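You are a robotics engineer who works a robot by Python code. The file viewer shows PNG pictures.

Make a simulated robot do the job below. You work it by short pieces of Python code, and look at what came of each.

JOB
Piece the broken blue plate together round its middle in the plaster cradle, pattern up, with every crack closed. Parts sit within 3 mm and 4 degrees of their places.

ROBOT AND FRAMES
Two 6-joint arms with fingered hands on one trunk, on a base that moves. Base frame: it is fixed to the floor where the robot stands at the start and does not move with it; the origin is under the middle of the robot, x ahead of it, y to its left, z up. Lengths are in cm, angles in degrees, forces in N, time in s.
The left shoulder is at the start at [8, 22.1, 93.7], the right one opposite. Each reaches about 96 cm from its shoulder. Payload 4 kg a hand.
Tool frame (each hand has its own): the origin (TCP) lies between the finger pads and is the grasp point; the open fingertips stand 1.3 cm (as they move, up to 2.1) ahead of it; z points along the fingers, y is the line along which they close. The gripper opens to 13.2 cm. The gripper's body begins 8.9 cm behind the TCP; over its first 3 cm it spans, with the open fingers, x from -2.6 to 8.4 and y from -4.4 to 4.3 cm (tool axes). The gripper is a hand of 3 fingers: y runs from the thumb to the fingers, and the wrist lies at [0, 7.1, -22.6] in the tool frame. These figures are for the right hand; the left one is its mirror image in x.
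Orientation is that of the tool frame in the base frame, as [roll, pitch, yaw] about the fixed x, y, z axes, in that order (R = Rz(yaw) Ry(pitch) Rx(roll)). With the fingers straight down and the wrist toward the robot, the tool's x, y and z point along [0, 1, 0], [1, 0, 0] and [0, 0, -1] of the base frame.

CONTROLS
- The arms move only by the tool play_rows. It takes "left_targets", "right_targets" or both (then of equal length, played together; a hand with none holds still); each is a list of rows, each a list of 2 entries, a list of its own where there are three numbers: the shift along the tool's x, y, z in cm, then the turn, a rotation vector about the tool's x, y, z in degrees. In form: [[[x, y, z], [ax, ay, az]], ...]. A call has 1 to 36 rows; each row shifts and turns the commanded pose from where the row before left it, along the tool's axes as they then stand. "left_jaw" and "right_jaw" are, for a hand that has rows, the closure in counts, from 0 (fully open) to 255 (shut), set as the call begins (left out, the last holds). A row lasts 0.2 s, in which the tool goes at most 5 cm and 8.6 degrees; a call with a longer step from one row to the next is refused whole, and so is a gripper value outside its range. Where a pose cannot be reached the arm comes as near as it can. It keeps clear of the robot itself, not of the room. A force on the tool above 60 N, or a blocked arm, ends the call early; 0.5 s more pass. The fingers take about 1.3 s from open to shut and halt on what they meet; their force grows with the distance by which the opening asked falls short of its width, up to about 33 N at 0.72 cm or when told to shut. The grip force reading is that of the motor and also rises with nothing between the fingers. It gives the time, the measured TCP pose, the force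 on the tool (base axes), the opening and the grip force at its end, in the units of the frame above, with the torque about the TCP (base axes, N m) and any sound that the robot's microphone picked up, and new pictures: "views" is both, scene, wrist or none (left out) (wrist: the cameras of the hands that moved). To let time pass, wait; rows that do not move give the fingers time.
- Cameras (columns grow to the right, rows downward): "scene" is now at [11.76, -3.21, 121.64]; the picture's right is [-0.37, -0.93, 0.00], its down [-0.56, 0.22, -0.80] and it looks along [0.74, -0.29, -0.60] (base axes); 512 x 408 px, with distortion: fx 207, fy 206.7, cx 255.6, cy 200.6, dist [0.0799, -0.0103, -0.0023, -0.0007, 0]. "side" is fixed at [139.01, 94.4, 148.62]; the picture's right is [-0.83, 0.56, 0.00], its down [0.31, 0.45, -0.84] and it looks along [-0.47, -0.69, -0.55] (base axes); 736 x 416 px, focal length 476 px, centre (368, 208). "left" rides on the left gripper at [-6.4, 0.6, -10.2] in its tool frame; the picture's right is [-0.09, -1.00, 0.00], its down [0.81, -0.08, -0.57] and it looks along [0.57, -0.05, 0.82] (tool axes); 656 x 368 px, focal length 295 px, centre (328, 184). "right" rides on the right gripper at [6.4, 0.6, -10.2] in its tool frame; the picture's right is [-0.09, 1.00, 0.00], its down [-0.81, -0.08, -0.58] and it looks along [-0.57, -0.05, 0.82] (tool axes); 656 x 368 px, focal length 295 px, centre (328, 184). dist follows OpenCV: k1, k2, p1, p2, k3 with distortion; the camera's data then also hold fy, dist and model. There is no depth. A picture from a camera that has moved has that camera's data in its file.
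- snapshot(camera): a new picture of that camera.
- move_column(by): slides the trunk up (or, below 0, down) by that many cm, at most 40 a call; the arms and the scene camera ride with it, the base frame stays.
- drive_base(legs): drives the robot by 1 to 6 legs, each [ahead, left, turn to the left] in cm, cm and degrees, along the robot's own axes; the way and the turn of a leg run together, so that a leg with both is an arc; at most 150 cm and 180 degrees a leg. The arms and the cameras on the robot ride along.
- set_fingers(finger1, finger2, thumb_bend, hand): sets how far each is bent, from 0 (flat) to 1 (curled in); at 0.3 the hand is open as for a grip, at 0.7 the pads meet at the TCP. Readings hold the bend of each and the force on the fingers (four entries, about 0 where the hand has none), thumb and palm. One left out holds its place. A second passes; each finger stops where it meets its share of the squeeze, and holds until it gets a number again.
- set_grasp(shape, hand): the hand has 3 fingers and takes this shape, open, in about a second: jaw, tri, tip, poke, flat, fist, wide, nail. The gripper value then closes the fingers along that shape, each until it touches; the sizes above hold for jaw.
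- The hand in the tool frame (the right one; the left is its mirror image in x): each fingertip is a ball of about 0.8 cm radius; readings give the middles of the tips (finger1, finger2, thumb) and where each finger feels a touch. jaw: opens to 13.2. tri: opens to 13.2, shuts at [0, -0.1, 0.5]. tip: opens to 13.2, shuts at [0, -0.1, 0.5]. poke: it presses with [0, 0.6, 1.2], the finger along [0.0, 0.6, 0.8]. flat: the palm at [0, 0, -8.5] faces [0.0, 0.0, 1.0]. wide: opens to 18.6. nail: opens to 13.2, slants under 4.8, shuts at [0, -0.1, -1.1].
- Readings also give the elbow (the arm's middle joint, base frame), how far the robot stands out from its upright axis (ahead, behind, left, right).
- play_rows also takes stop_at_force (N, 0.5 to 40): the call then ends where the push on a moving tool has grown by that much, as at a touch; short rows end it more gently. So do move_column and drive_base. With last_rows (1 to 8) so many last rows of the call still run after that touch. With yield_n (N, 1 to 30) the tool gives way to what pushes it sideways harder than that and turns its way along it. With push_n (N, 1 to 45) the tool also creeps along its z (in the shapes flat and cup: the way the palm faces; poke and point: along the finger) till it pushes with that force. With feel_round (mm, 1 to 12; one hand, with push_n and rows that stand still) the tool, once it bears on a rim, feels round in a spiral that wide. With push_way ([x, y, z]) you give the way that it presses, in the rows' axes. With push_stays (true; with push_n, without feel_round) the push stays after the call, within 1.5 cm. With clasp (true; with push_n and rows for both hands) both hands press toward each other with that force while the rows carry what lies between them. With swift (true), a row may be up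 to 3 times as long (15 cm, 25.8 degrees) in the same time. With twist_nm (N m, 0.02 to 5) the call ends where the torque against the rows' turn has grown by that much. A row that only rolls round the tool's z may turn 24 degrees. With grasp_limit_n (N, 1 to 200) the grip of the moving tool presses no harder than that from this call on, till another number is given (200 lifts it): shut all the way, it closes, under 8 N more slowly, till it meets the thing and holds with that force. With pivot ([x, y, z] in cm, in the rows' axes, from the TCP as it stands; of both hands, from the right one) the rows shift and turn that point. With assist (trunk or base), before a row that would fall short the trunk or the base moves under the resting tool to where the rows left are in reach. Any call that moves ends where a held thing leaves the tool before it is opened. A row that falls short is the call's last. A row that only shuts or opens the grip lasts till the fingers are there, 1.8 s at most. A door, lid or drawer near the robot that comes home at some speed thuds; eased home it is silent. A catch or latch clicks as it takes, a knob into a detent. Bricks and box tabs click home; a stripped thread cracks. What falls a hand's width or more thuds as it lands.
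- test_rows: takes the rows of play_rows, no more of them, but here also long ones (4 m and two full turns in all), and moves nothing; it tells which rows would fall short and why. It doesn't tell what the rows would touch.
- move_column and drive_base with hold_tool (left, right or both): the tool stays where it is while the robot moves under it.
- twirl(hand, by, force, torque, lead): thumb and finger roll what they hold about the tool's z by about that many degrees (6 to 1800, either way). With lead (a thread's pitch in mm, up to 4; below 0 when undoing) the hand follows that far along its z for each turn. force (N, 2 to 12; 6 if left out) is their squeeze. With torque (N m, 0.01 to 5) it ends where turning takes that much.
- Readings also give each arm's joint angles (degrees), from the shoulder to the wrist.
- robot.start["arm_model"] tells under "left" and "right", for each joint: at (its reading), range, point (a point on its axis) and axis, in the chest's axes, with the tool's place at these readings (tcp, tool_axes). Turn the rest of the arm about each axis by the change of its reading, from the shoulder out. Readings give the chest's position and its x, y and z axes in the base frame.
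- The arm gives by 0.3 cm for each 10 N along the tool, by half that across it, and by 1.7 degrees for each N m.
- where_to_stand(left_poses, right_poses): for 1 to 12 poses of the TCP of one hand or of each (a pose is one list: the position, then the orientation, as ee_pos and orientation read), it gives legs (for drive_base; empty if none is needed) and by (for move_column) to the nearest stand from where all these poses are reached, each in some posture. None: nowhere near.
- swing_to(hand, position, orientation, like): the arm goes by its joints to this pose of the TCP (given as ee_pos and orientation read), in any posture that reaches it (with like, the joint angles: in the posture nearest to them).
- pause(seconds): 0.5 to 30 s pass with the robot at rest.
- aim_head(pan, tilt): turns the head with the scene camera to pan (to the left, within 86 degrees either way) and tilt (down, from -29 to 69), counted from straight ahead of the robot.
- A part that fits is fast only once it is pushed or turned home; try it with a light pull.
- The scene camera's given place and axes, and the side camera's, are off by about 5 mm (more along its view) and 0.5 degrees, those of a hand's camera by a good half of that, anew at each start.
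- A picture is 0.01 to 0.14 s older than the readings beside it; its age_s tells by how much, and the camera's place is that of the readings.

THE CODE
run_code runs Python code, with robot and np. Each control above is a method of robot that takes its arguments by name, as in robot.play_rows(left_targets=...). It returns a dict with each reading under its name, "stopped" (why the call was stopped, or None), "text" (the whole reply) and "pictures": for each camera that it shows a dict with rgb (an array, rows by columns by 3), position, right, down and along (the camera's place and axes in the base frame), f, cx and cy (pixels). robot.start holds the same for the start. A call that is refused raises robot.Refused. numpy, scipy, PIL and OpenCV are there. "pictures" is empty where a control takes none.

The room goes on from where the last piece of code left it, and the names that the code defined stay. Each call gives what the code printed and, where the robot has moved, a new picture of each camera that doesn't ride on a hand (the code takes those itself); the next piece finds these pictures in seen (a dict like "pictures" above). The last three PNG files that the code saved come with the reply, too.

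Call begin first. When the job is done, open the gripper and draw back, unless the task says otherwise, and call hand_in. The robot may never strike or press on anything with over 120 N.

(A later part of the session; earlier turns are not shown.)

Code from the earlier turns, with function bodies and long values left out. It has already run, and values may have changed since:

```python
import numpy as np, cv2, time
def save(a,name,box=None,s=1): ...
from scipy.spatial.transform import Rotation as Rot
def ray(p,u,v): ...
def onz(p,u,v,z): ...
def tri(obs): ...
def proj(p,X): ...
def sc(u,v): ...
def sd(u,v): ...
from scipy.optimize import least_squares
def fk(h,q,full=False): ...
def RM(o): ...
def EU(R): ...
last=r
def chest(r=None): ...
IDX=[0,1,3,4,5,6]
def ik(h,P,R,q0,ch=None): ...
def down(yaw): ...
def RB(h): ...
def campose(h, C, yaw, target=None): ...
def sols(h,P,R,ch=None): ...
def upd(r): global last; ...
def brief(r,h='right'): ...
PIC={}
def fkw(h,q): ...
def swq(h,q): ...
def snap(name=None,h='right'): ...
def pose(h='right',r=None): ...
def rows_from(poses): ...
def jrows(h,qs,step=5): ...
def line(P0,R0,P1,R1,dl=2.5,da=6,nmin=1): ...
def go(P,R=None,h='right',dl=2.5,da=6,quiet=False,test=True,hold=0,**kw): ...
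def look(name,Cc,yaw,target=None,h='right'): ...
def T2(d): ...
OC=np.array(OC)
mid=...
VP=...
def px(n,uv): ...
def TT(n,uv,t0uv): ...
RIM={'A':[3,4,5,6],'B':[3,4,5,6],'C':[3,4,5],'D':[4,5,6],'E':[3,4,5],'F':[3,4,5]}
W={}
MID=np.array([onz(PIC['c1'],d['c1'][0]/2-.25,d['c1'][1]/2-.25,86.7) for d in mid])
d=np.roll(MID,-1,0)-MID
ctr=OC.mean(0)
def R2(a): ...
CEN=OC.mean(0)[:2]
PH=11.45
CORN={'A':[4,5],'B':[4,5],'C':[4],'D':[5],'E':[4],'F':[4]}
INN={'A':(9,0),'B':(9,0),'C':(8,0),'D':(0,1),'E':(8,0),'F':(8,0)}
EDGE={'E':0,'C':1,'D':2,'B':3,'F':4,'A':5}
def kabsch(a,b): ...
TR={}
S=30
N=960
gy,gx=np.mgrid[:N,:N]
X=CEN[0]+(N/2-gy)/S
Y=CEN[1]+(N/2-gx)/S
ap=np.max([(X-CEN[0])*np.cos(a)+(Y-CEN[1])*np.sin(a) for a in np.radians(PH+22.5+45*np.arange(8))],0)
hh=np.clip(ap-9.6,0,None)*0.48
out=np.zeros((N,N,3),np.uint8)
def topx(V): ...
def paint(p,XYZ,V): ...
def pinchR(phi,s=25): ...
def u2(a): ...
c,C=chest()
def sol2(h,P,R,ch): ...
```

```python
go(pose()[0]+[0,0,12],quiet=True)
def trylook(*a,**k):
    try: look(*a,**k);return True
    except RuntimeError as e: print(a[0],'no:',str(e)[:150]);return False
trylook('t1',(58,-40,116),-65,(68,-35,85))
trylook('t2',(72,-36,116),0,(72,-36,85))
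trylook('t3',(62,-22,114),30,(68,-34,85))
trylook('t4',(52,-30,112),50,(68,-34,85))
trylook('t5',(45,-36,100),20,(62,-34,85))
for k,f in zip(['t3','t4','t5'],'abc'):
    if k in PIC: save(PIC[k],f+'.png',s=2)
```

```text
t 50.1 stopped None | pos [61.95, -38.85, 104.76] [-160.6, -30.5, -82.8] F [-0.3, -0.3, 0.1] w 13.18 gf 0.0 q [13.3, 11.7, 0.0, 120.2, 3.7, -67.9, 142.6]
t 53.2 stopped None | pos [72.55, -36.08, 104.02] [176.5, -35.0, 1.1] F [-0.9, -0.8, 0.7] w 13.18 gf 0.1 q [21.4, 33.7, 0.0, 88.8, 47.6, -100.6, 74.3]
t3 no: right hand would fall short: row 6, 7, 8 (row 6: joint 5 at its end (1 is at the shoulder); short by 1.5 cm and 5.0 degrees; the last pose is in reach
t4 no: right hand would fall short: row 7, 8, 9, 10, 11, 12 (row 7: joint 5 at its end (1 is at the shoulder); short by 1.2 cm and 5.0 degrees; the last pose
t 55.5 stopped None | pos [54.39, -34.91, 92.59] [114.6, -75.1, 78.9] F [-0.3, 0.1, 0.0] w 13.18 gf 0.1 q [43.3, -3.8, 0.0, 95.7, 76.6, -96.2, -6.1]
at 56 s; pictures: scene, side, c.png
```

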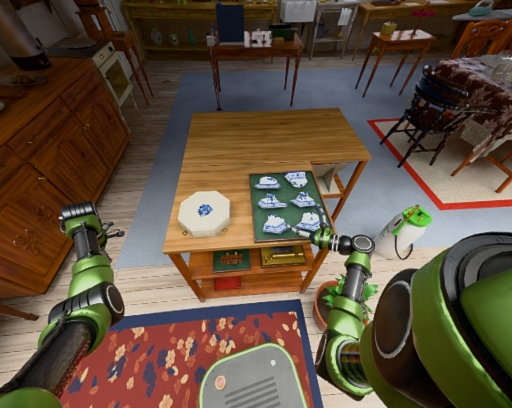

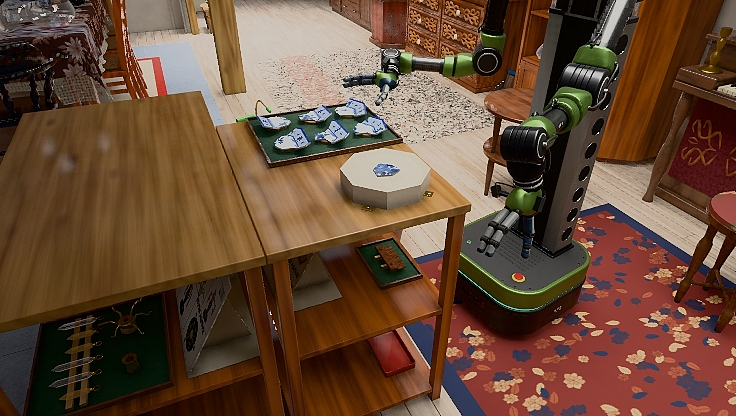

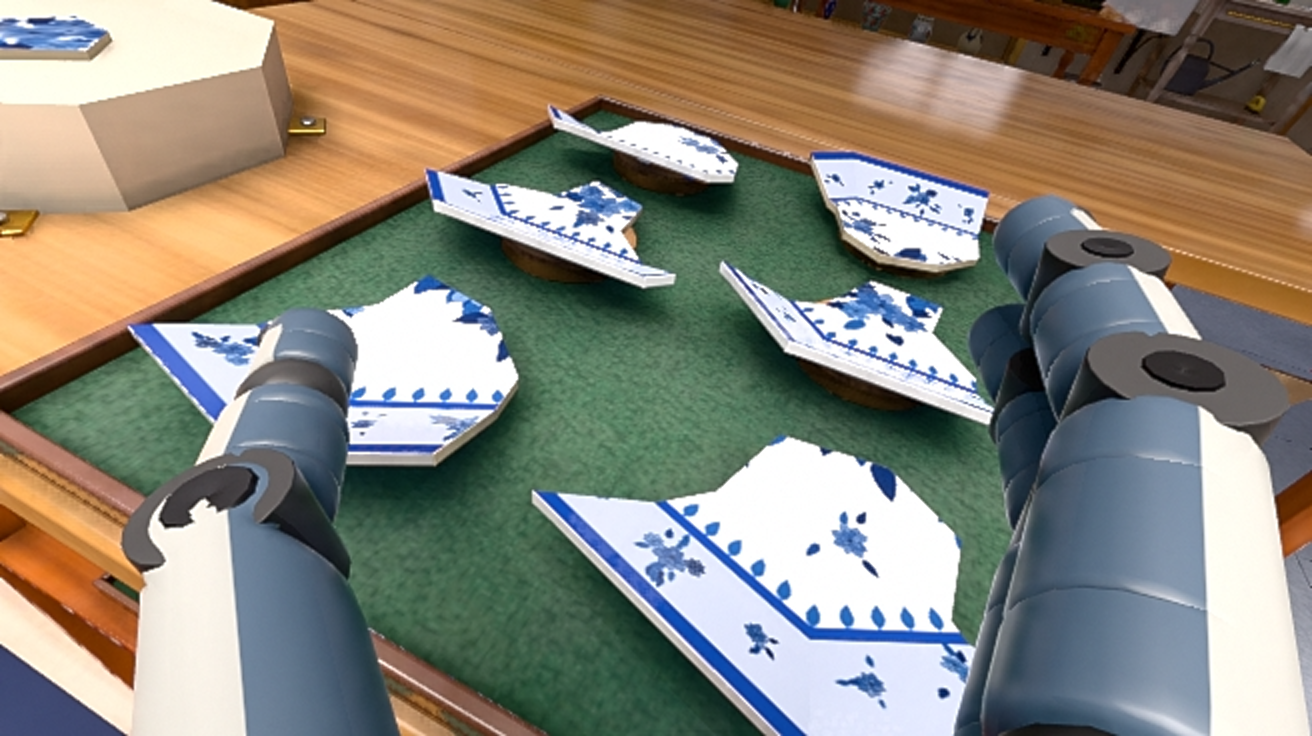

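```python
go(pose()[0]+[0,0,6],quiet=True)
trylook('t6',(52,-22,106),20,(68,-30,85))
trylook('t7',(62,-30,112),-10,(72,-30,85))
brief(last,'left')
P,R=pose('left')
go(P+[-6,2,28],h='left')
for yaw in range(-180,180,30):
    P,R=campose('left',np.array([71,6,114.]),yaw);print(yaw,sol2('left',P,R,chest()))
```

```text
t 58.3 stopped None | pos [59.42, -25.09, 97.25] [123.8, -46.6, 66.8] F [0.8, -1.0, -0.2] w 13.18 gf 0.0 q [16.4, -4.6, 0.0, 118.8, 41.5, -86.6, 21.8]
t 60.7 stopped None | pos [66.85, -30.17, 100.94] [-177.4, -54.7, -15.2] F [0.4, -0.8, -0.8] w 13.18 gf 0.1 q [16.0, 7.4, 0.0, 112.1, 46.1, -72.1, 71.6]
t 60.7 stopped None | pos [68.86, 44.22, 83.76] [153.0, -9.4, 92.3] F [0.4, 0.2, 0.4] w 13.2 gf 0.1 q [17.8, 36.3, 0.0, 56.4, -12.6, -102.5, -16.1]
Traceback (most recent call last):
  File "code22", line 7, in <module>
    go(P+[-6,2,28],h='left')
    ~~^^^^^^^^^^^^^^^^^^^^^^
  File "code13", line 12, in go
    if 'every row is in reach' not in tt: raise RuntimeError(tt)
                                          ^^^^^^^^^^^^^^^^^^^^^^
RuntimeError: left hand would fall short: row 4, 5, 6, 7, 8, 9, 10, 11, 12 (row 4: joint 5 at its end (1 is at the shoulder); short by 2.2 cm and 0.0 degrees; no clear posture reaches the last pose from here; it does with the base -10.0 cm ahead and 0.0 to the left and the trunk moved by 15.0; with assist the robot looks for a place from which the rows are in reach)
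left fingertips at the last pose, as now bent (base frame): [[69.5, 44.9, 114.4], [69.4, 47.3, 114.8], [56.1, 46.6, 108.0]]
at 61 s; pictures: scene, side
```

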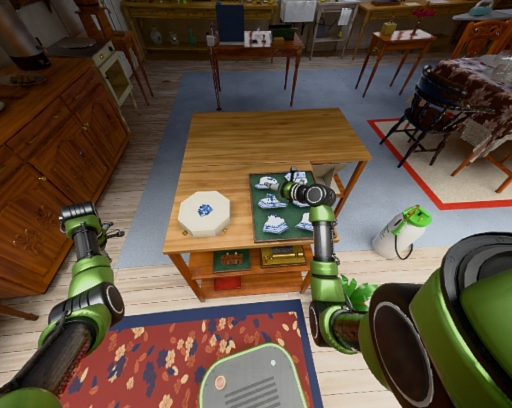

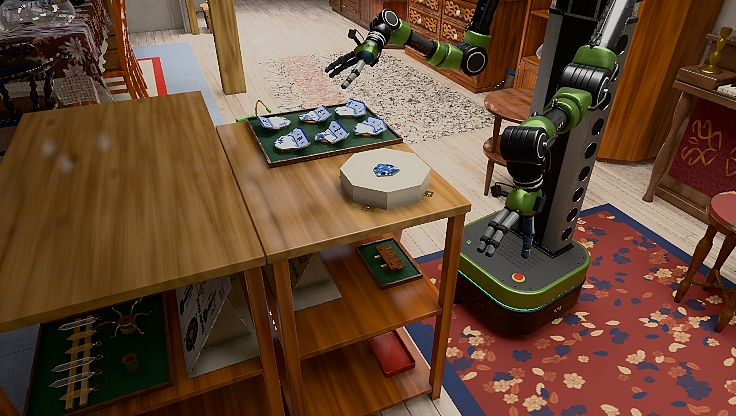

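```python
for yaw in range(-180,180,30):
    P,R=campose('left',np.array([71,6,114.]),yaw);print(yaw,sol2('left',P,R,chest()))
def jpath(h,qs,n=8):
    for a,b in zip(qs[:-1],qs[1:]):
        a=np.array(a,float);b=np.array(b,float)
        for s in np.linspace(0,1,n+1):
            P_,T_,pts=fkw(h,a+(b-a)*s);print('  tcp',P_.round(),'elb',pts[3].round(),'wr',pts[5].round())
P,R=campose('left',np.array([71,6,114.]),-150)
qL,e=ik('left',P,R,[0,40,0,60,0,-80,-130]);print(qL,e)
ql=np.array(last['left_joint angles'])
qm=np.array([20,40,0,95,-10,-85,-60.])
jpath('left',[ql,qm,qL],5)
```

```text
-180 [[-11, 27, 95, 30, -83, 96], [-11, 27, 95, -150, 83, -84]]
-150 [[-19, 28, 94, 3, -74, 127]]
-120 [[-25, 35, 82, -24, -74, 159]]
-90 [[-27, 47, 60, -43, -83, -170]]
-60 []
-30 []
0 []
30 []
60 []
90 []
120 []
150 [[-5, 33, 86, 49, -101, 70], [-5, 33, 86, -131, 101, -110]]
[ -30.8    21.14    0.     80.5   -58.41  -38.47 -172.  ] 15.182408910169645
  tcp [69. 44. 84.] elb [ 32.  30. 109.] wr [ 65.  40. 107.]
  tcp [73. 45. 90.] elb [ 32.  30. 109.] wr [ 65.  41. 112.]
  tcp [77. 45. 98.] elb [ 33.  30. 109.] wr [ 64.  41. 117.]
  tcp [ 79.  45. 105.] elb [ 33.  31. 110.] wr [ 63.  41. 123.]
  tcp [ 80.  44. 113.] elb [ 33.  31. 110.] wr [ 61.  41. 127.]
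  tcp [ 79.  44. 121.] elb [ 33.  31. 111.] wr [ 59.  41. 132.]
  tcp [ 79.  44. 121.] elb [ 33.  31. 111.] wr [ 59.  41. 132.]
  tcp [ 81.  33. 113.] elb [ 33.  26. 109.] wr [ 62.  31. 127.]
  tcp [ 80.  24. 106.] elb [ 31.  22. 107.] wr [ 62.  22. 122.]
  tcp [ 78.  17. 101.] elb [ 29.  18. 106.] wr [ 61.  12. 117.]
  tcp [75. 11. 98.] elb [ 26.  15. 104.] wr [ 58.   3. 112.]
  tcp [73.  3. 97.] elb [ 23.  13. 103.] wr [ 52.  -4. 106.]
at 61 s; pictures: none, as the robot has not moved
```

```python
def gq(h,qs,step=4.5,quiet=False,**kw):
    rw=jrows(h,[last[h+'_joint angles']]+list(qs),step)
    assert max(np.linalg.norm(x[0]) for x in rw)<5 and max(np.linalg.norm(x[1]) for x in rw)<8.6
    for i in range(0,len(rw),36):
        tt=robot.test_rows(**{h+'_targets':rw[i:i+36]})['text']
        if 'every row is in reach' not in tt: raise RuntimeError(tt)
        upd(robot.play_rows(**{h+'_targets':rw[i:i+36]},**kw))
        if last['stopped']: break
    if not quiet: brief(last,h)
qL,e=ik('left',P,R,[-19,28,0,94,3,-74,127])
qm=np.array([20,38,0,92,-5,-85,50.])
jpath('left',[ql,qm,qL],4)
gq('left',[qm,qL])
go(P,R,'left',hold=2)
save(snap('l0','left'),'a.png',s=2)
```

```text
tcp [69. 44. 84.] elb [ 32.  30. 109.] wr [ 65.  40. 107.]
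  tcp [73. 48. 92.] elb [ 32.  30. 109.] wr [ 65.  41. 112.]
  tcp [ 76.  52. 101.] elb [ 32.  30. 109.] wr [ 64.  41. 118.]
  tcp [ 76.  54. 110.] elb [ 32.  31. 109.] wr [ 62.  41. 124.]
  tcp [ 74.  56. 118.] elb [ 33.  31. 110.] wr [ 59.  41. 129.]
  tcp [ 74.  56. 118.] elb [ 33.  31. 110.] wr [ 59.  41. 129.]
  tcp [ 77.  44. 114.] elb [ 33.  26. 109.] wr [ 61.  32. 127.]
  tcp [ 78.  32. 110.] elb [ 32.  22. 107.] wr [ 62.  22. 125.]
  tcp [ 76.  19. 106.] elb [ 30.  18. 107.] wr [ 60.  13. 123.]
  tcp [ 72.   6. 102.] elb [ 28.  15. 106.] wr [ 57.   5. 121.]
t 68.5 stopped None | pos [71.66, 6.11, 101.81] [176.3, 34.9, -151.2] F [-0.6, 0.4, 0.4] w 13.2 gf 0.0 q [-19.4, 28.2, 0.0, 94.0, 3.1, -73.5, 126.8]
t 69.1 stopped None | pos [71.52, 6.45, 101.95] [176.3, 34.9, -151.2] F [0.4, -0.8, 0.7] w 13.2 gf 0.2 q [-19.2, 27.9, 0.0, 94.5, 3.2, -73.7, 126.6]
at 69 s; pictures: scene, side, a.png
```

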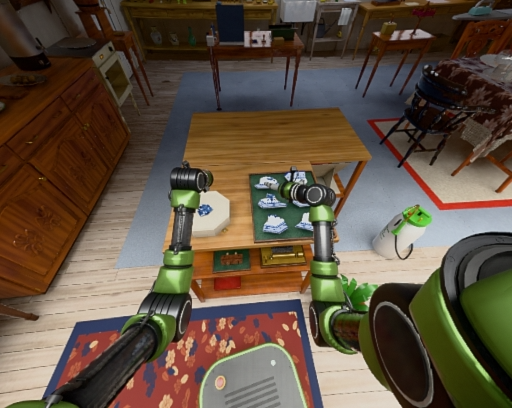

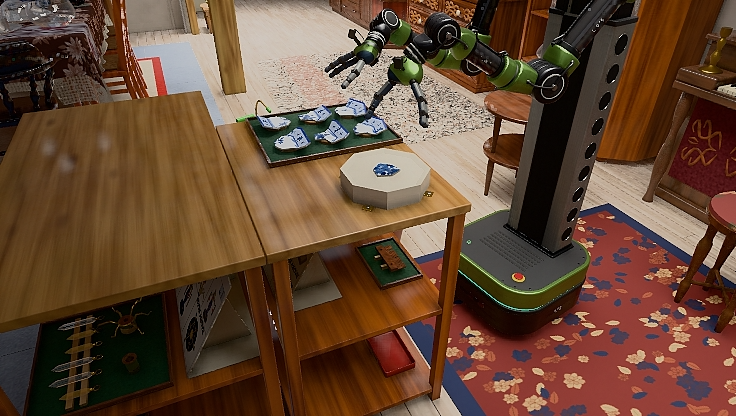

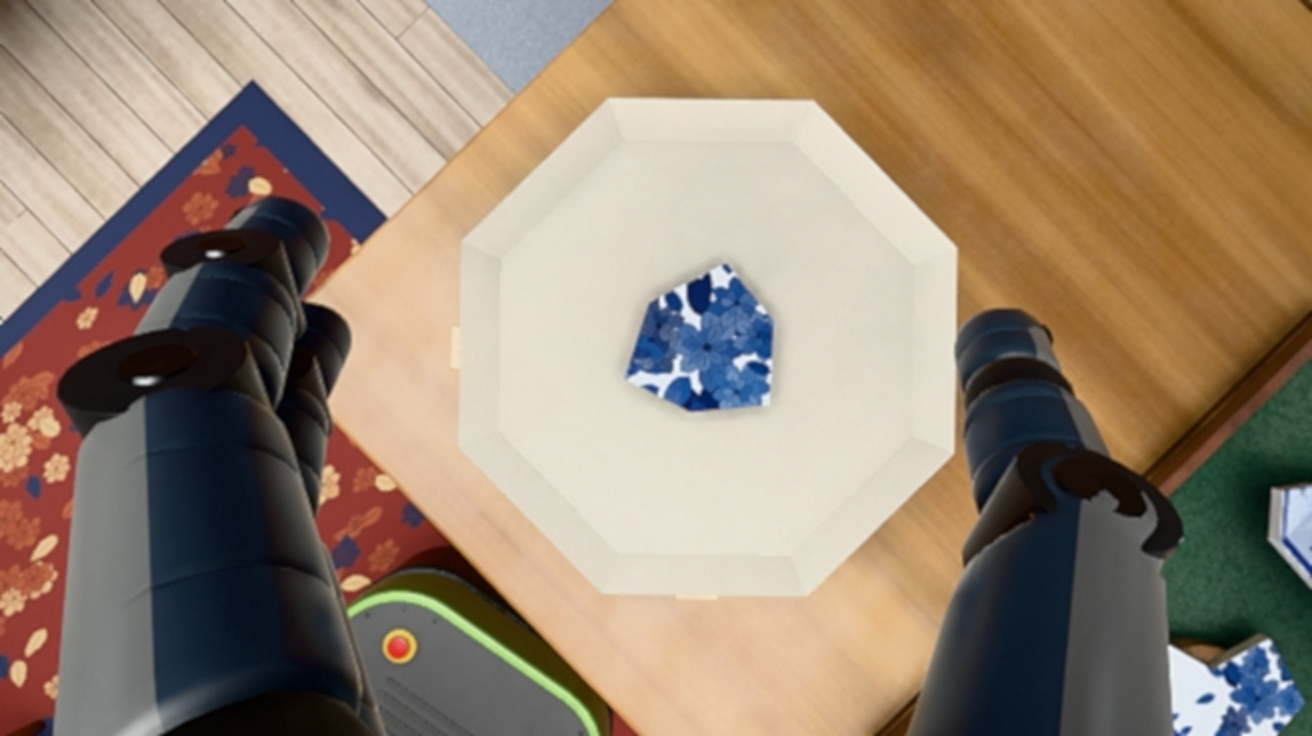

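```python
tg=(73,4.5,86.7)
trylook('l1',(72,5,108),-180,tg,h='left')
trylook('l2',(62,12,107),-180,tg,h='left')
trylook('l3',(60,0,108),160,tg,h='left')
trylook('l4',(72,-6,110),-170,(73,0,86),h='left')
trylook('l5',(80,10,110),-140,tg,h='left')
trylook('l6',(66,16,108),-125,tg,h='left')
trylook('l7',(71,6,107),-150,tg,h='left')
ims=[PIC[k]['rgb'] for k in ['l1','l2','l3','l4','l5','l6'] if k in PIC]
while len(ims)<6: ims.append(ims[0]*0)
save(np.vstack([np.hstack(ims[i:i+2]) for i in (0,2,4)]),'a.png')
```

```text
t 70.7 stopped None | pos [73.07, 4.57, 95.69] [178.0, 37.9, -179.8] F [-0.8, 0.9, -0.4] w 13.2 gf 0.2 q [-12.5, 24.3, 0.0, 87.9, 31.6, -70.7, 90.1]
t 72.5 stopped None | pos [68.14, 8.46, 96.94] [-145.2, 54.8, -145.4] F [0.1, -0.5, 0.3] w 13.2 gf 0.0 q [-7.2, 3.2, 0.0, 102.6, 57.8, -42.9, 68.6]
t 74.7 stopped None | pos [66.55, 1.83, 98.05] [136.4, 52.1, 124.0] F [0.4, -0.4, -0.1] w 13.2 gf 0.1 q [-16.8, 8.5, 0.0, 105.7, 28.5, -69.8, 53.7]
t 76.7 stopped None | pos [73.07, -3.04, 98.3] [159.0, 37.4, 174.3] F [-0.3, -0.3, 0.0] w 13.2 gf 0.2 q [-26.5, 32.3, 0.0, 80.5, 5.9, -71.7, 104.6]
t 78.8 stopped None | pos [77.04, 7.58, 98.28] [176.5, 14.0, -141.9] F [-0.1, 0.0, -0.8] w 13.2 gf 0.0 q [-12.5, 44.0, 0.0, 65.8, 13.8, -73.3, 136.2]
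t 80.8 stopped None | pos [69.55, 11.0, 97.57] [-155.8, 15.1, -105.4] F [0.0, -0.3, 0.0] w 13.2 gf 0.0 q [-14.2, 16.7, 0.0, 101.0, -6.8, -52.7, 170.0]
t 82.8 stopped None | pos [72.74, 5.2, 94.85] [-175.1, 37.4, -143.8] F [-0.1, 1.0, -0.8] w 13.2 gf 0.1 q [-19.7, 22.9, 0.0, 87.5, 2.8, -54.5, 129.5]
at 83 s; pictures: scene, side, a.png
```

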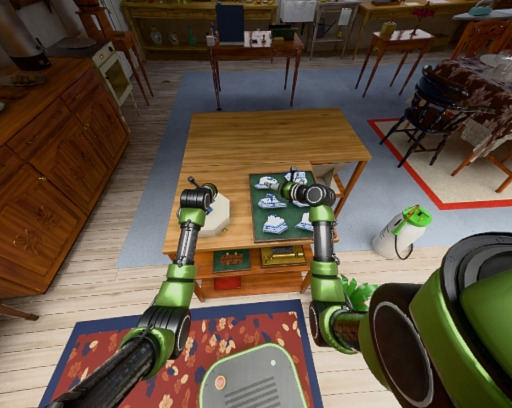

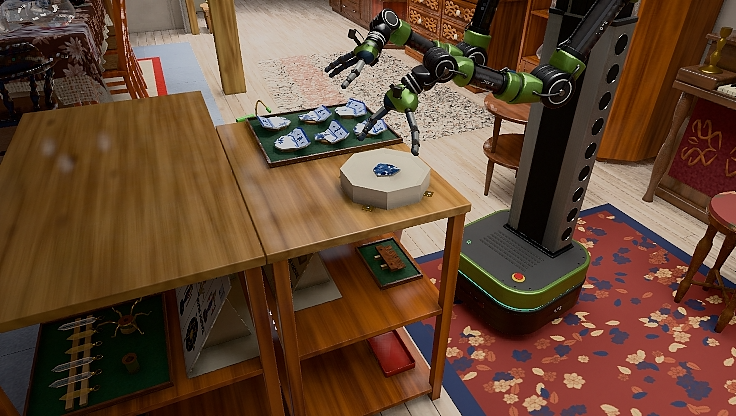

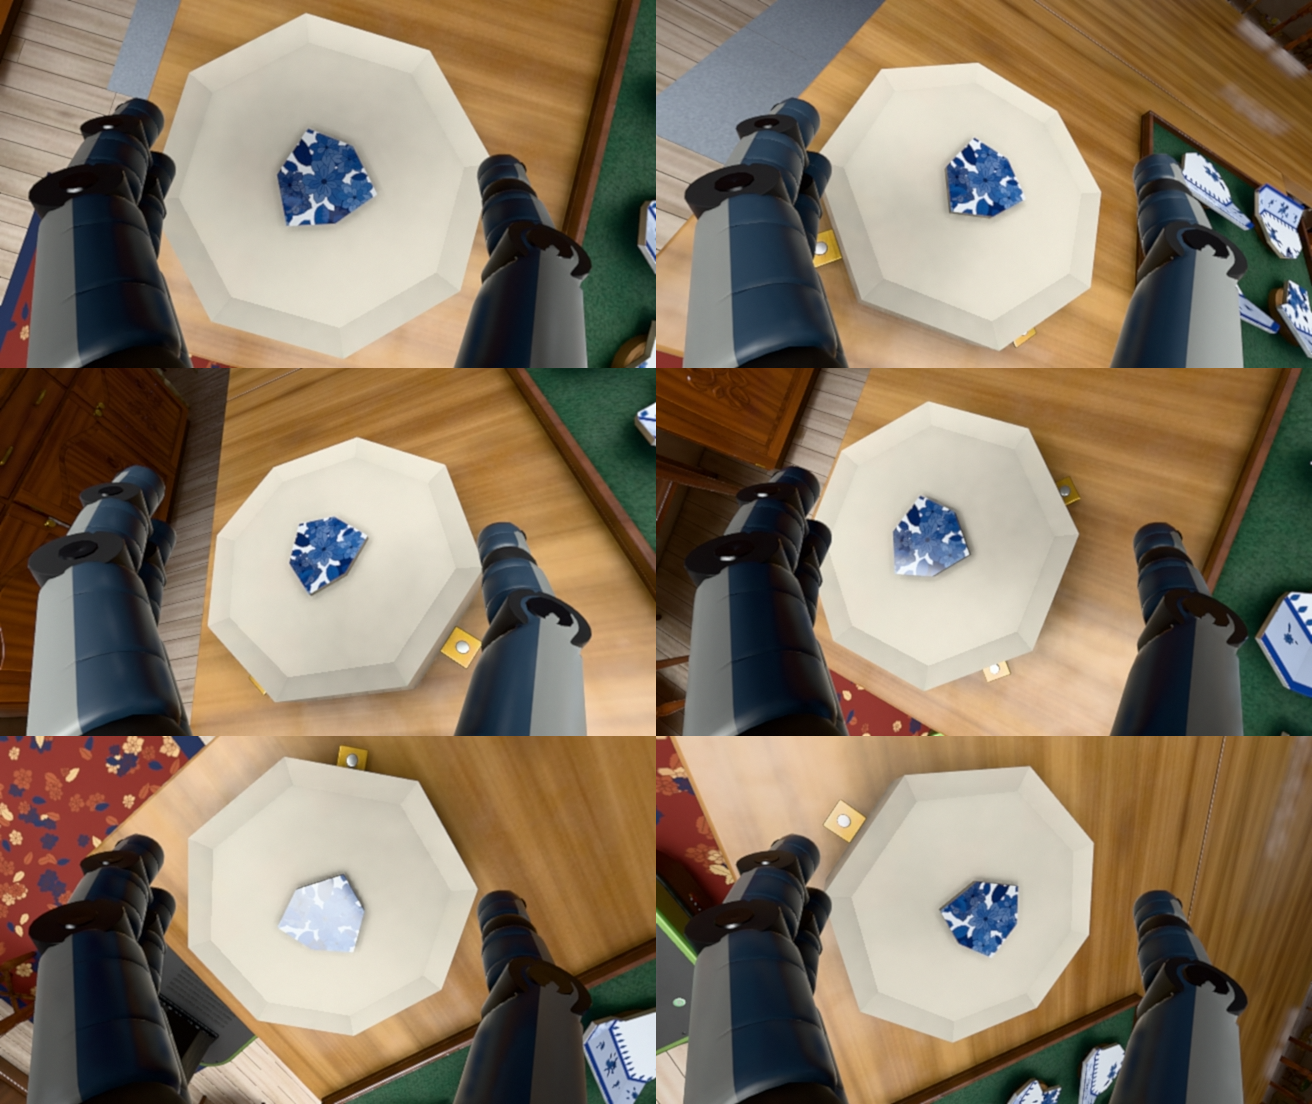

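```python
import pickle
from scipy.ndimage import map_coordinates, gaussian_filter
from scipy.sparse import lil_matrix
A1,SL=9.7,0.48
NRM=np.array([u2(PH+22.5+45*k) for k in range(8)])
def hplate(xy): # xy relative to centre, base axes
    a=xy@NRM.T;k=a.argmax(-1);ap=a.max(-1);return np.clip(ap-A1,0,None)*SL,k,ap
def gray(p):
    if 'g' not in p: p['g']=p['rgb'][...,:2].astype(np.float32).mean(-1)
    return p['g']
def samp(p,X):
    uv=proj(p,X);return map_coordinates(gray(p),[uv[...,1],uv[...,0]],order=1,mode='nearest')
def surf(n,xy):
    if n=='M': return np.concatenate([xy,np.full(xy.shape[:-1]+(1,),86.7)],-1)
    th,t=TR[n];h=hplate(xy@R2(th).T+t-CEN)[0];return np.concatenate([xy,(84.7+h)[...,None]],-1)
POLY={**{n:W[n][:,:2] for n in 'ABCDEF'},'M':MID[:,:2]};REF={**{n:n+'1' for n in 'ABCDEF'},'M':'c1'}
def hand_of(k): return 'left' if k[0]=='l' else 'right'
def match(T,I,m):
    r=cv2.matchTemplate(I.astype(np.float32),T.astype(np.float32),cv2.TM_CCOEFF_NORMED,mask=m)
    r[~np.isfinite(r)]=-1;i,j=np.unravel_index(r.argmax(),r.shape)
    if i in(0,r.shape[0]-1) or j in(0,r.shape[1]-1): return None,0
    f=lambda a,b,c:(a-c)/(2*(a-2*b+c)+1e-9)
    return np.array([i+f(r[i-1,j],r[i,j],r[i+1,j]),j+f(r[i,j-1],r[i,j],r[i,j+1])])-(np.array(r.shape)-1)/2,r[i,j]
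from matplotlib.path import Path
```

```text
Traceback (most recent call last):
  File "code26", line 25, in <module>
    from matplotlib.path import Path
ModuleNotFoundError: No module named 'matplotlib'
at 83 s; pictures: none, as the robot has not moved
```

```python
def inside(poly,xy,marg=0):
    sh=xy.shape[:-1];c_=(poly*100).astype(np.float32)
    return np.array([cv2.pointPolygonTest(c_,(float(a*100),float(b*100)),True) for a,b in xy.reshape(-1,2)]).reshape(sh)>marg*100
st=0.05
def collect(PICS):
  pts=[];obs=[];own=[]
  for n in 'MABCDEF':
    po=POLY[n];lo=po.min(0)-2;hi=po.max(0)+2
    G=np.stack(np.meshgrid(np.arange(lo[0],hi[0],st),np.arange(lo[1],hi[1],st),indexing='ij'),-1);X3=surf(n,G)
    m=np.zeros(G.shape[:2],np.uint8);cv2.fillPoly(m,[((po-lo)/st)[:,::-1].round().astype(np.int32)],1);m=cv2.erode(m,np.ones((5,5)))
    T=samp(PICS[REF[n]],X3)
    fs=cv2.goodFeaturesToTrack(gaussian_filter(T,1),30 if n=='M' else 22,.02,16,mask=cv2.erode(m,np.ones((13,13))),blockSize=9)[:,0].astype(int)
    base=len(pts)
    for j,i in fs: pts.append(X3[i,j]);own.append(n)
    for k,p in PICS.items():
        d=X3[X3.shape[0]//2,X3.shape[1]//2]-p['position'];dist=np.linalg.norm(d)
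        if d@p['along']<.4*dist or dist>50: continue
        I=samp(p,X3);sg=max(.5,dist/295/st*.4);Tg=gaussian_filter(T,sg)
        for a,(j,i) in enumerate(fs):
            uv=proj(p,X3[i,j])
            if not(8<uv[0]<648 and 8<uv[1]<360): continue
            h=14;s=14
            o,sc_=match(Tg[i-h:i+h+1,j-h:j+h+1],I[i-h-s:i+h+s+1,j-h-s:j+h+s+1],m[i-h:i+h+1,j-h:j+h+1].astype(np.float32))
            if sc_>.88: obs.append((k,base+a,*proj(p,surf(n,G[i,j]+o*st))))
  return np.array(pts),obs,own
pts,obs,own=collect(PIC)
from collections import Counter
print(len(pts),len(obs),Counter(o[0] for o in obs))
def camcorr(p,x,x2=None):
    M=np.stack([p['right'],p['down'],p['along']],1);U,_,Vt=np.linalg.svd(M);M=U@Vt
    pos=p['position']+M@x[:3];M=M@Rot.from_rotvec(np.radians(x[3:6])).as_matrix()
    if x2 is not None: pos=pos+x2[:3];M=Rot.from_rotvec(np.radians(x2[3:])).as_matrix()@M
    q=dict(p);q.update(position=pos,right=M[:,0],down=M[:,1],along=M[:,2]);return q
def BA(pts,obs,x0=None):
    cnt=Counter(o[1] for o in obs);obs=[o for o in obs if cnt[o[1]]>=3]
    ks=sorted({o[0] for o in obs});nk=len(ks)
    grp={k:(np.array([o[1] for o in obs if o[0]==k]),np.array([o[2:] for o in obs if o[0]==k])) for k in ks}
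    def f(x):
        X=x[12+6*nk:].reshape(-1,3);r=[]
        for a,k in enumerate(ks):
            p=camcorr(PIC[k],x[:6] if hand_of(k)=='right' else x[6:12],x[12+6*a:18+6*a]);r.append(((proj(p,X[grp[k][0]])-grp[k][1])/.25).ravel())
        r.append(x[:12]/np.tile([.3,.3,.3,.3,.3,.3],2));r.append(x[12:12+6*nk]/np.tile([.04,.04,.04,.07,.07,.07],nk));r.append((X-pts).ravel()/2)
        return np.concatenate(r)
    x0=np.r_[np.zeros(12+6*nk),pts.ravel()];nr=len(f(x0));J=lil_matrix((nr,len(x0)),dtype=int);i=0
    for a,k in enumerate(ks):
        for j in grp[k][0]:
            J[i:i+2,:12]=1;J[i:i+2,12+6*a:18+6*a]=1;J[i:i+2,12+6*nk+3*j:15+6*nk+3*j]=1;i+=2
    for j in range(len(x0)): J[i+j,j]=1
    s=least_squares(f,x0,jac_sparsity=J,loss='soft_l1',x_scale='jac',max_nfev=60)
    print('rms px',np.sqrt(np.mean(s.fun[:i]**2))*.25,'med',np.median(np.abs(s.fun[:i]))*.25)
    return s.x[:6],s.x[6:12],{k:s.x[12+6*a:18+6*a] for a,k in enumerate(ks)},s.x[12+6*nk:].reshape(-1,3),np.array([cnt[j]>=3 for j in range(len(pts))])
t0=time.time();HR,HL,PC,X3,ok=BA(pts,obs);print(time.time()-t0,HR,HL)
for k in PC: print(k,PC[k])
```

```text
154 1144 Counter({'t1': 108, 't6': 101, 't0': 98, 't2': 95, 't5': 92, 't7': 87, 'E1': 64, 'B1': 59, 'F1': 58, 'C1': 52, 'c0': 48, 'A1': 42, 'D1': 28, 'l0': 26, 'l2': 24, 'c1': 22, 'c2': 22, 'l3': 22, 'l6': 22, 'l7': 22, 'l1': 20, 'l5': 17, 'l4': 13, 'c3': 2})
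rms px 0.5768767567322522 med 0.044533046160921685
3.0579469203948975 [-0.11  0.06  0.01 -0.26  0.23 -0.25] [ 0.07  0.15 -0.11 -0.09  0.02 -0.07]
A1 [ 0.03 -0.04  0.04 -0.03 -0.   -0.01]
B1 [ 0.05 -0.06 -0.01  0.03 -0.07 -0.02]
C1 [ 0.03 -0.02  0.02 -0.   -0.1  -0.  ]
D1 [-0.01  0.04 -0.07  0.07 -0.01  0.05]
E1 [-0.01  0.08 -0.02  0.12 -0.06  0.06]
F1 [-0.01 -0.03  0.08  0.02 -0.07  0.01]
c0 [-0.07 -0.    0.06 -0.07  0.04 -0.06]
c1 [-0.13 -0.   -0.02 -0.    0.07  0.03]
c2 [ 0.03 -0.01 -0.02 -0.02 -0.01 -0.02]
c3 [-0.01  0.02  0.01  0.03  0.02  0.  ]
l0 [ 0.02  0.1   0.1  -0.02 -0.03 -0.01]
l1 [ 0.03  0.03 -0.03  0.03 -0.03 -0.01]
l2 [-0.04  0.04 -0.01  0.03  0.04 -0.01]
l3 [-0.01 -0.02 -0.03 -0.04  0.03  0.  ]
l4 [-0.02  0.01  0.03  0.02  0.03 -0.13]
l5 [-0.01 -0.07 -0.07  0.41  0.09  0.28]
l6 [-0.01  0.    0.01  0.   -0.01 -0.  ]
l7 [ 0.09 -0.11  0.   -0.05 -0.05  0.  ]
t0 [ 0.01 -0.    0.03 -0.04 -0.01 -0.02]
t1 [ 0.    0.01 -0.02 -0.06  0.06  0.06]
t2 [-0.1  -0.01  0.01 -0.05  0.03 -0.03]
t5 [ 0.    0.13 -0.04 -0.03  0.06 -0.04]
t6 [ 0.01 -0.01 -0.07  0.03  0.01 -0.09]
t7 [ 0.03 -0.01  0.11 -0.02  0.02  0.06]
at 83 s; pictures: none, as the robot has not moved
```

```python
own=np.array(own)
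CP={k:camcorr(PIC[k],HR if hand_of(k)=='right' else HL,PC.get(k)) for k in PIC}
for n in 'MABCDEF':
    Xn=X3[(own==n)&ok]
    if n=='M':
        co=np.linalg.lstsq(np.c_[Xn[:,:2]-CEN,np.ones(len(Xn))],Xn[:,2],rcond=None)[0];print(n,co.round(4).tolist(),Xn[:,2].std());continue
    th,t=TR[n];h,k,ap=hplate(Xn[:,:2]@R2(th).T+t-CEN)
    fl=ap<9.3;rm=ap>10.1
    co=np.polyfit(ap[rm],Xn[rm,2],1)
    print(n,'floor z',Xn[fl,2].mean().round(3),Xn[fl,2].std().round(3),fl.sum(),'slope',co[0].round(3),rm.sum(),'ap range',ap[rm].min().round(1),ap[rm].max().round(1),'knee',((Xn[fl,2].mean()-co[1])/co[0]).round(2))
def edge_obs(p,Xa,Xb,n=12,rng=3,ch=None,sign=0,t0=.12,t1=.88,thr=4):
    # returns 3D parameter, pixel position of strongest edge and pixel normal
    ts=np.linspace(t0,t1,n);X=Xa+(Xb-Xa)*ts[:,None];uv=proj(p,X);d=proj(p,Xb)-proj(p,Xa);d/=np.linalg.norm(d);nn=np.array([-d[1],d[0]])
    s=np.arange(-rng-1,rng+1.01,.25);out=[]
    img=p['rgb'].astype(np.float32)
    for t,u in zip(ts,uv):
        if not(5<u[0]<650 and 5<u[1]<362): continue
        q=u+s[:,None,None]*nn+np.arange(-2,3)[None,:,None]*d
        v=np.stack([map_coordinates(img[...,c],[q[...,1],q[...,0]],order=1).mean(1) for c in range(3)],1)
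        g=np.linalg.norm(gaussian_filter(v,(2.5,0),order=(1,0),mode='nearest'),axis=1)*4
        i=4+g[4:-4].argmax()
        if g[i]<thr or i in(4,len(s)-5): continue
        o=s[i]+.25*(g[i-1]-g[i+1])/(2*(g[i-1]-2*g[i]+g[i+1]))
        out.append((t,u+o*nn,nn,g[i]))
    return out
def octa(c,ph,R,z): return np.array([np.r_[c+R*u2(ph+45*k),z] for k in range(8)])
def fitcradle(ps,x):
    for it in range(2):
        E=[]
        for p in ps:
            for lvl in (0,1):
                O=octa(x[:2],x[2],*x[3+2*lvl:5+2*lvl])
                for k in range(8):
                    for t,u,nn,g in edge_obs(p,O[k],O[(k+1)%8],thr=[15,1.5][lvl]): E.append((p,lvl,k,t,u,nn))
        def f(x):
            O=[octa(x[:2],x[2],*x[3:5]),octa(x[:2],x[2],*x[5:7])]
            return np.array([(proj(p,O[l][k]*(1-t)+O[l][(k+1)%8]*t)-u)@nn for p,l,k,t,u,nn in E])
        s=least_squares(f,x,loss='cauchy',f_scale=.4);x=s.x
    print(len(E),np.median(np.abs(s.fun)));return x
xc=fitcradle([CP[k] for k in ['l0','l1','l2','l3','l4','l6','l7','c1']],np.r_[CEN,PH,12.25,87.05,10.5,86.3]);print(xc.round(3).tolist())
```

```text
M [-0.0036, 0.0011, 86.931] 0.010989361252390827
A floor z 84.6 0.012 10 slope 0.49 6 ap range 10.5 11.7 knee 9.65
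B floor z 84.607 0.008 16 slope 0.517 6 ap range 10.9 12.2 knee 9.6
C floor z 84.632 0.021 8 slope 0.507 8 ap range 10.3 11.8 knee 9.64
D floor z 84.588 0.008 19 slope 0.479 3 ap range 10.4 11.7 knee 9.49
E floor z 84.617 0.043 15 slope 0.492 5 ap range 10.5 12.4 knee 9.75
F floor z 84.614 0.008 8 slope 0.486 8 ap range 10.6 12.5 knee 9.7
1461 0.13944449127650635
[72.947, 4.577, 11.933, 12.2, 87.217, 10.445, 86.416]
at 83 s; pictures: none, as the robot has not moved
```

```python
CEN=xc[:2].copy();PH=xc[2];A1=9.65;SL=.497;ZF=86.92;ZT=84.61
NRM=np.array([u2(PH+22.5+45*k) for k in range(8)])
def backsurf(p,u,v,th,t,z0):
    z=z0
    for _ in range(8):
        X=onz(p,u,v,z);z=z0+hplate(R2(th)@X[:2]+t-CEN)[0]
    return onz(p,u,v,z)
DROP={'A':[7],'B':[7],'C':[6],'D':[3],'E':[2],'F':[2]}
def lineint(l1,l2):
    return np.linalg.solve(np.array([l1[0],l2[0]]),np.array([l1[1],l2[1]]))
def outline(p,V,th,t,z0,rng=2):
    L=[]
    for i in range(len(V)):
        a,b=V[i],V[(i+1)%len(V)];P_=[]
        m=max(2,int(np.linalg.norm(b-a)/.5))
        for s in np.linspace(0,1,m+2)[1:-1]:
            q=[a+(b-a)*(s+e) for e in (-.02,.02)];q=[np.r_[x,z0+hplate(R2(th)@x+t-CEN)[0]] for x in q]
            for _,u,nn,g in edge_obs(p,q[0],q[1],n=1,rng=rng,t0=.5,t1=.5): P_.append(backsurf(p,*u,th,t,z0)[:2])
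        P_=np.array(P_);vx,vy,x0,y0=cv2.fitLine((P_*100).astype(np.float32),cv2.DIST_HUBER,2,.01,.01).ravel()
        nn=np.array([-vy,vx]);L.append((nn,nn@[x0/100,y0/100],np.median(np.abs(P_@nn-nn@[x0/100,y0/100]))))
    return np.array([lineint(L[i-1],L[i]) for i in range(len(V))]),max(l[2] for l in L)
OUT={}
for n in 'ABCDEF':
    th,t=TR[n];p=CP[n+'1']
    V=np.array([backsurf(p,*px(n,uv),th,t,ZT)[:2] for i,uv in enumerate(VP[n]) if i not in DROP[n]])
    V2,e=outline(p,V,th,t,ZT);print(n,np.linalg.norm(V2-V,axis=1),round(e,3));OUT[n]=V2
Vm=np.array([onz(CP['c1'],d['c1'][0]/2-.25,d['c1'][1]/2-.25,ZF)[:2] for d in mid]);OUT['M'],e=outline(CP['c1'],Vm,0,np.zeros(2),ZF);print(np.linalg.norm(OUT['M']-Vm,axis=1),e)
OUT['M']=Vm
for n in 'ABCDEF': print(n,(OUT[n]@R2(TR[n][0]).T+TR[n][1]-CEN).round(2).tolist())
print((Vm-CEN).round(2).tolist())
```

```text
A [0.29 0.02 0.16 0.07 0.09 0.1  0.06 0.08 0.11] 0.01
B [0.07 0.1  0.03 0.04 0.04 0.11 0.01 0.09 0.05] 0.007
C [0.03 0.12 0.12 0.07 0.07 0.03 0.05 0.1 ] 0.01
Traceback (most recent call last):
  File "code29", line 27, in <module>
    V2,e=outline(p,V,th,t,ZT);print(n,np.linalg.norm(V2-V,axis=1),round(e,3));OUT[n]=V2
         ~~~~~~~^^^^^^^^^^^^^
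  File "code29", line 20, in outline
    P_=np.array(P_);vx,vy,x0,y0=cv2.fitLine((P_*100).astype(np.float32),cv2.DIST_HUBER,2,.01,.01).ravel()
                                ~~~~~~~~~~~^^^^^^^^^^^^^^^^^^^^^^^^^^^^^^^^^^^^^^^^^^^^^^^^^^^^^^
cv2.error: OpenCV(4.12.0) /io/opencv/modules/imgproc/src/linefit.cpp:618: error: (-215:Assertion failed) npoints2 >= 0 || npoints3 >= 0 in function 'fitLine'
at 83 s; pictures: none, as the robot has not moved
```

```python
for n in 'ABCDEF':
    th,t=TR[n];p=CP[n+'1']
    V=np.array([backsurf(p,*px(n,uv),th,t,ZT)[:2] for i,uv in enumerate(VP[n]) if i not in DROP[n]])
    V2,e=outline(p,V,th,t,ZT,3.5);V2,e=outline(p,V2,th,t,ZT,2);print(n,np.linalg.norm(V2-V,axis=1),round(e,3));OUT[n]=V2
OUT['M']=np.array([onz(CP['c1'],d['c1'][0]/2-.25,d['c1'][1]/2-.25,ZF)[:2] for d in mid])
ims=[]
for n in 'ABCDEF':
    th,t=TR[n];V=OUT[n];X=np.c_[V,ZT+hplate(V@R2(th).T+t-CEN)[0]];uv=(proj(CP[n+'1'],X)-[180,20]+.5)*2-.5
    im=cv2.resize(PIC[n+'1']['rgb'][20:340,180:480],None,fx=2,fy=2,interpolation=cv2.INTER_CUBIC)
    for i,u in enumerate(uv): cv2.circle(im,tuple(u.round().astype(int).tolist()),3,(255,0,0),1);cv2.putText(im,str(i),tuple((u+5).astype(int).tolist()),0,.5,(255,255,0),1)
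    ims.append(im[100:560])
save(np.vstack([np.hstack(ims[:3]),np.hstack(ims[3:])]),'a.png')
for n in 'ABCDEF': print(n,(OUT[n]@R2(TR[n][0]).T+TR[n][1]-CEN).round(2).tolist())
print((OUT['M']-CEN).round(2).tolist())
```

```text
A [0.32 0.02 0.18 0.07 0.09 0.1  0.06 0.07 0.1 ] 0.008
B [0.08 0.1  0.03 0.04 0.04 0.09 0.01 0.1  0.05] 0.007
C [0.03 0.12 0.13 0.07 0.06 0.04 0.05 0.08] 0.01
D [0.29 0.15 0.01 0.07 0.05 0.04 0.01 0.14] 0.02
E [0.09 0.18 0.05 0.02 0.03 0.18 0.01 0.1 ] 0.044
F [0.23 0.12 0.07 0.11 0.04 0.11 0.04 0.26] 0.016
A [[3.06, -2.15], [4.26, -4.76], [7.43, -5.71], [10.11, -9.26], [12.09, -7.89], [14.05, 2.65], [13.11, 4.01], [7.12, 3.43], [3.99, 1.25]]
B [[0.5, 3.41], [-0.49, 6.52], [1.55, 8.85], [0.76, 13.13], [-2.6, 13.72], [-11.41, 7.7], [-11.77, 6.16], [-5.08, 4.98], [-3.02, 2.31]]
C [[-2.81, -1.1], [-4.84, -3.08], [-7.93, -3.42], [-11.77, -5.71], [-7.71, -11.78], [-2.92, -12.69], [0.09, -8.11], [-0.51, -3.82]]
D [[-2.76, -1.33], [-3.11, 2.0], [-5.19, 4.75], [-11.84, 6.01], [-13.56, -3.05], [-11.52, -6.03], [-7.85, -3.72], [-4.61, -3.33]]
E [[-0.47, -4.13], [0.21, -8.18], [-2.84, -12.97], [2.92, -14.05], [9.75, -9.42], [7.03, -5.73], [4.01, -4.82], [2.82, -2.16]]
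F [[4.36, 1.34], [7.49, 3.62], [13.33, 4.5], [8.0, 11.78], [0.67, 12.86], [1.62, 8.64], [-0.33, 6.21], [0.76, 3.1]]
[[2.72, -1.88], [-0.54, -3.86], [-3.04, -1.01], [-3.43, 2.28], [0.15, 3.38], [3.72, 1.52]]
at 83 s; pictures: a.png
```

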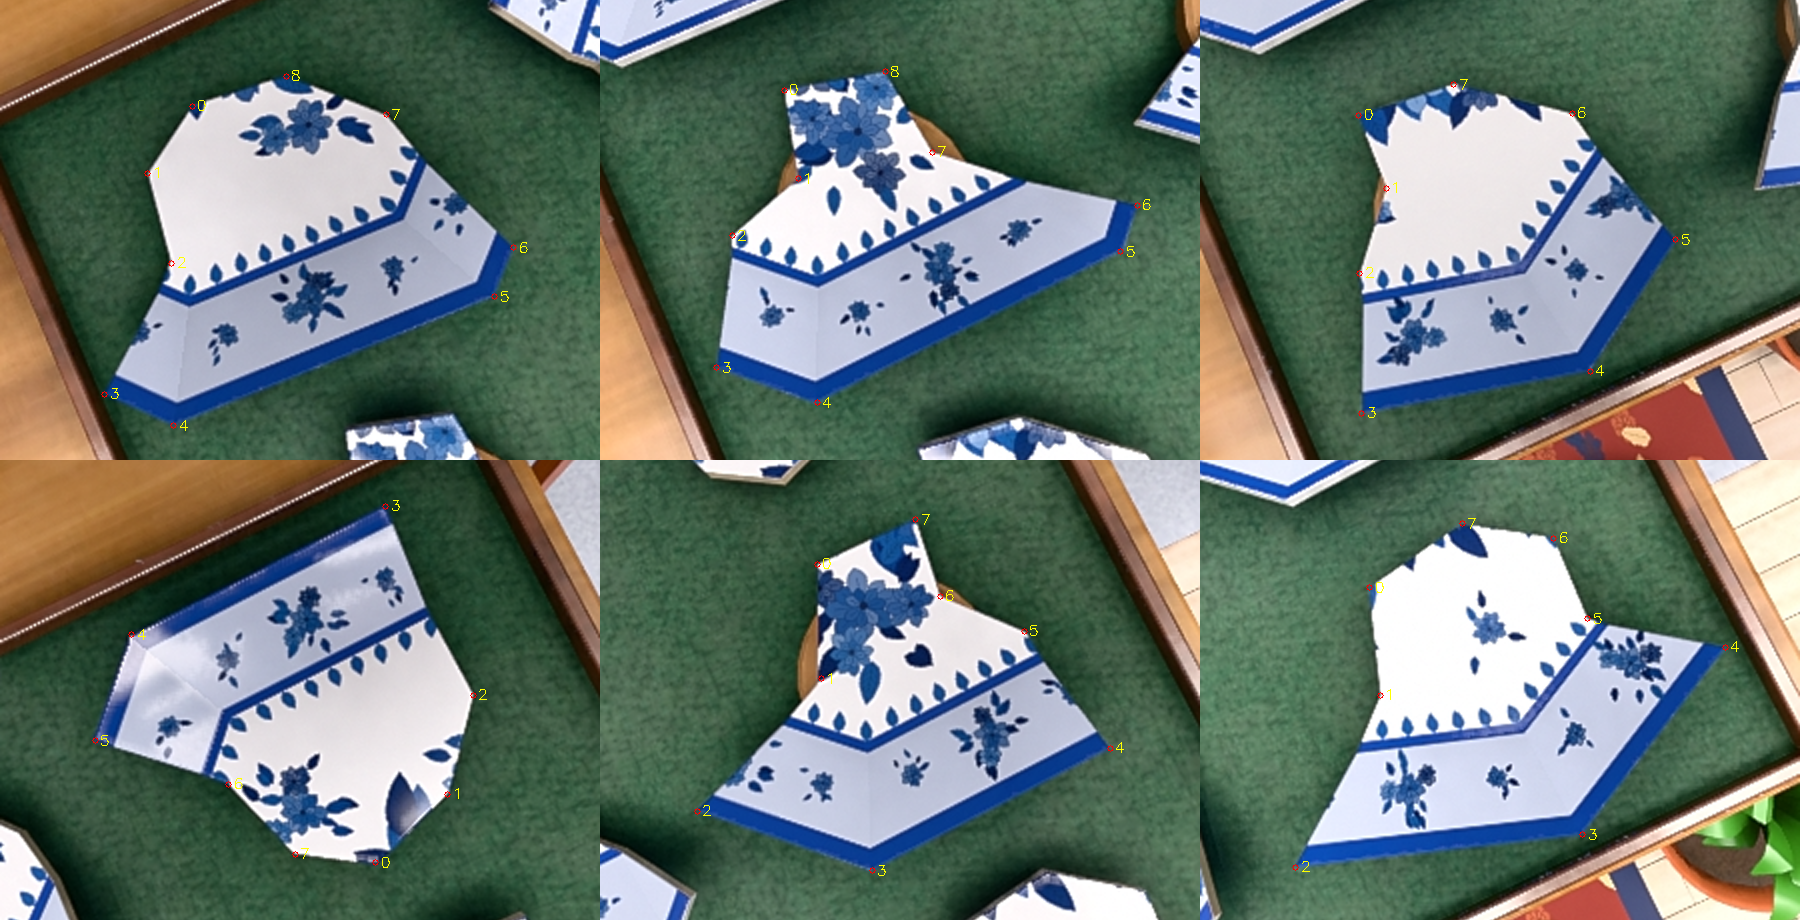

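```python
# crack edge pairs: (piece, i) is the edge from vertex i to i+1
PAIRS=[(('A',0),('E',6)),(('A',1),('E',5)),(('A',2),('E',4)),(('A',7),('F',0)),(('A',6),('F',1)),
(('F',6),('B',0)),(('F',5),('B',1)),(('F',4),('B',2)),(('B',7),('D',1)),(('B',6),('D',2)),
(('D',7),('C',0)),(('D',6),('C',1)),(('D',5),('C',2)),(('C',6),('E',0)),(('C',5),('E',1)),
(('A',8),('M',5)),(('B',8),('M',3)),(('C',7),('M',1)),(('D',0),('M',2)),(('E',7),('M',0)),(('F',7),('M',4))]
RIMV={'A':[3,4,5,6],'B':[3,4,5,6],'C':[3,4,5],'D':[3,4,5],'E':[2,3,4],'F':[2,3,4]}
CORV={'A':[4,5],'B':[4,5],'C':[4],'D':[4],'E':[3],'F':[3]}
def gaps(V):
    out=[]
    for (a,i),(b,j) in PAIRS:
        p0,p1=V[a][i],V[a][(i+1)%len(V[a])];q0,q1=V[b][j],V[b][(j+1)%len(V[b])]
        e=(p1-p0)/np.linalg.norm(p1-p0);nn=np.array([e[1],-e[0]])
        out.append([(q0*(1-s)+q1*s-p0)@nn for s in(.15,.85)])
    return np.array(out)
cm={n:OUT[n].mean(0) for n in 'ABCDEF'}
def Vs(x):
    V={'M':OUT['M']-CEN}
    for a,n in enumerate('ABCDEF'): V[n]=(OUT[n]-cm[n])@R2(x[3*a]).T+x[3*a+1:3*a+3]
    return V
def f(x):
    V=Vs(x);r=list((gaps(V)-x[18]).ravel())
    for n in 'ABCDEF':
        for i in RIMV[n]:
            a=np.sort(NRM@V[n][i])[::-1];r.append(a[0]-x[19])
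            if i in CORV[n]: r.append(a[1]-x[19])
    return np.array(r)
x0=np.r_[np.concatenate([np.r_[TR[n][0],R2(TR[n][0])@cm[n]+TR[n][1]-CEN] for n in 'ABCDEF']),0.05,13]
s=least_squares(f,x0,loss='soft_l1',f_scale=.04);print(s.x,s.fun.std());PV=Vs(s.x);print(gaps(PV).T)
A2=s.x[19]
for a,n in enumerate('ABCDEF'): TR[n]=(s.x[3*a],s.x[3*a+1:3*a+3]+CEN-R2(s.x[3*a])@cm[n])
# pose of a piece: world = Rw @ local + tw ; local origin = plate centre on the top of the floor
def Rz(a): return Rot.from_euler('z',a,degrees=True).as_matrix()
POSE={n:(Rz(-TR[n][0]),np.r_[R2(-TR[n][0])@(CEN-TR[n][1]),ZT]) for n in 'ABCDEF'};POSE['M']=(np.eye(3),np.r_[CEN,ZF])
def loc3(xy): xy=np.asarray(xy,float);return np.concatenate([xy,hplate(xy)[0][...,None]],-1)
COM={}
for n in 'ABCDEFM':
    M=cv2.moments(PV[n].astype(np.float32));COM[n]=np.array([M['m10'],M['m01']])/M['m00']
    print(n,'com world',POSE[n][0]@loc3(COM[n])+POSE[n][1])
pickle.dump(dict(PIC=PIC,PV=PV,POSE=POSE,HR=HR,HL=HL,PC=PC,xc=xc),open('state.pkl','wb'))
S=30;N=960
gy,gx=np.mgrid[:N,:N];GL=np.dstack([(N/2-gy)/S,(N/2-gx)/S]);GL3=loc3(GL)
def lpx(V): return np.c_[N/2-V[:,1]*S,N/2-V[:,0]*S]
TEX=np.zeros((N,N,3),np.uint8);MASK={}
for n in 'MABCDEF':
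    R_,t_=POSE[n];uv=proj(CP[REF[n]],GL3@R_.T+t_).astype(np.float32);im=cv2.remap(PIC[REF[n]]['rgb'],uv[...,0],uv[...,1],cv2.INTER_CUBIC)
    m=np.zeros((N,N),np.uint8);cv2.fillPoly(m,[(lpx(PV[n])*16).round().astype(np.int32)],1,shift=4);TEX[m>0]=im[m>0];MASK[n]=m
save(TEX,'a.png')
```

```text
[-176.9     7.99   -1.8   -46.23   -3.82    7.36   59.61   -4.76   -6.19  178.71   -7.72   -0.38  133.19    2.87   -7.32 -116.39    3.96    6.6
   -0.06   12.93] 0.028866419485382534
[[-0.07 -0.09 -0.02 -0.07 -0.06 -0.07 -0.06 -0.05 -0.03 -0.05 -0.02 -0.07 -0.04 -0.04 -0.08 -0.07 -0.05 -0.11 -0.11 -0.07 -0.07]
 [-0.06 -0.07 -0.01 -0.1   0.02 -0.05 -0.08 -0.07 -0.04 -0.09 -0.09 -0.07 -0.07  0.01 -0.06 -0.04 -0.04 -0.12 -0.13 -0.06 -0.1 ]]
A com world [ 83.76 -29.19  84.61]
B com world [ 70.9  -26.67  84.61]
C com world [ 58.13 -24.54  84.61]
D com world [ 83.11 -45.37  84.61]
E com world [ 67.96 -42.68  84.61]
F com world [ 55.11 -40.63  84.61]
M com world [72.94  4.66 86.92]
at 83 s; pictures: a.png
```

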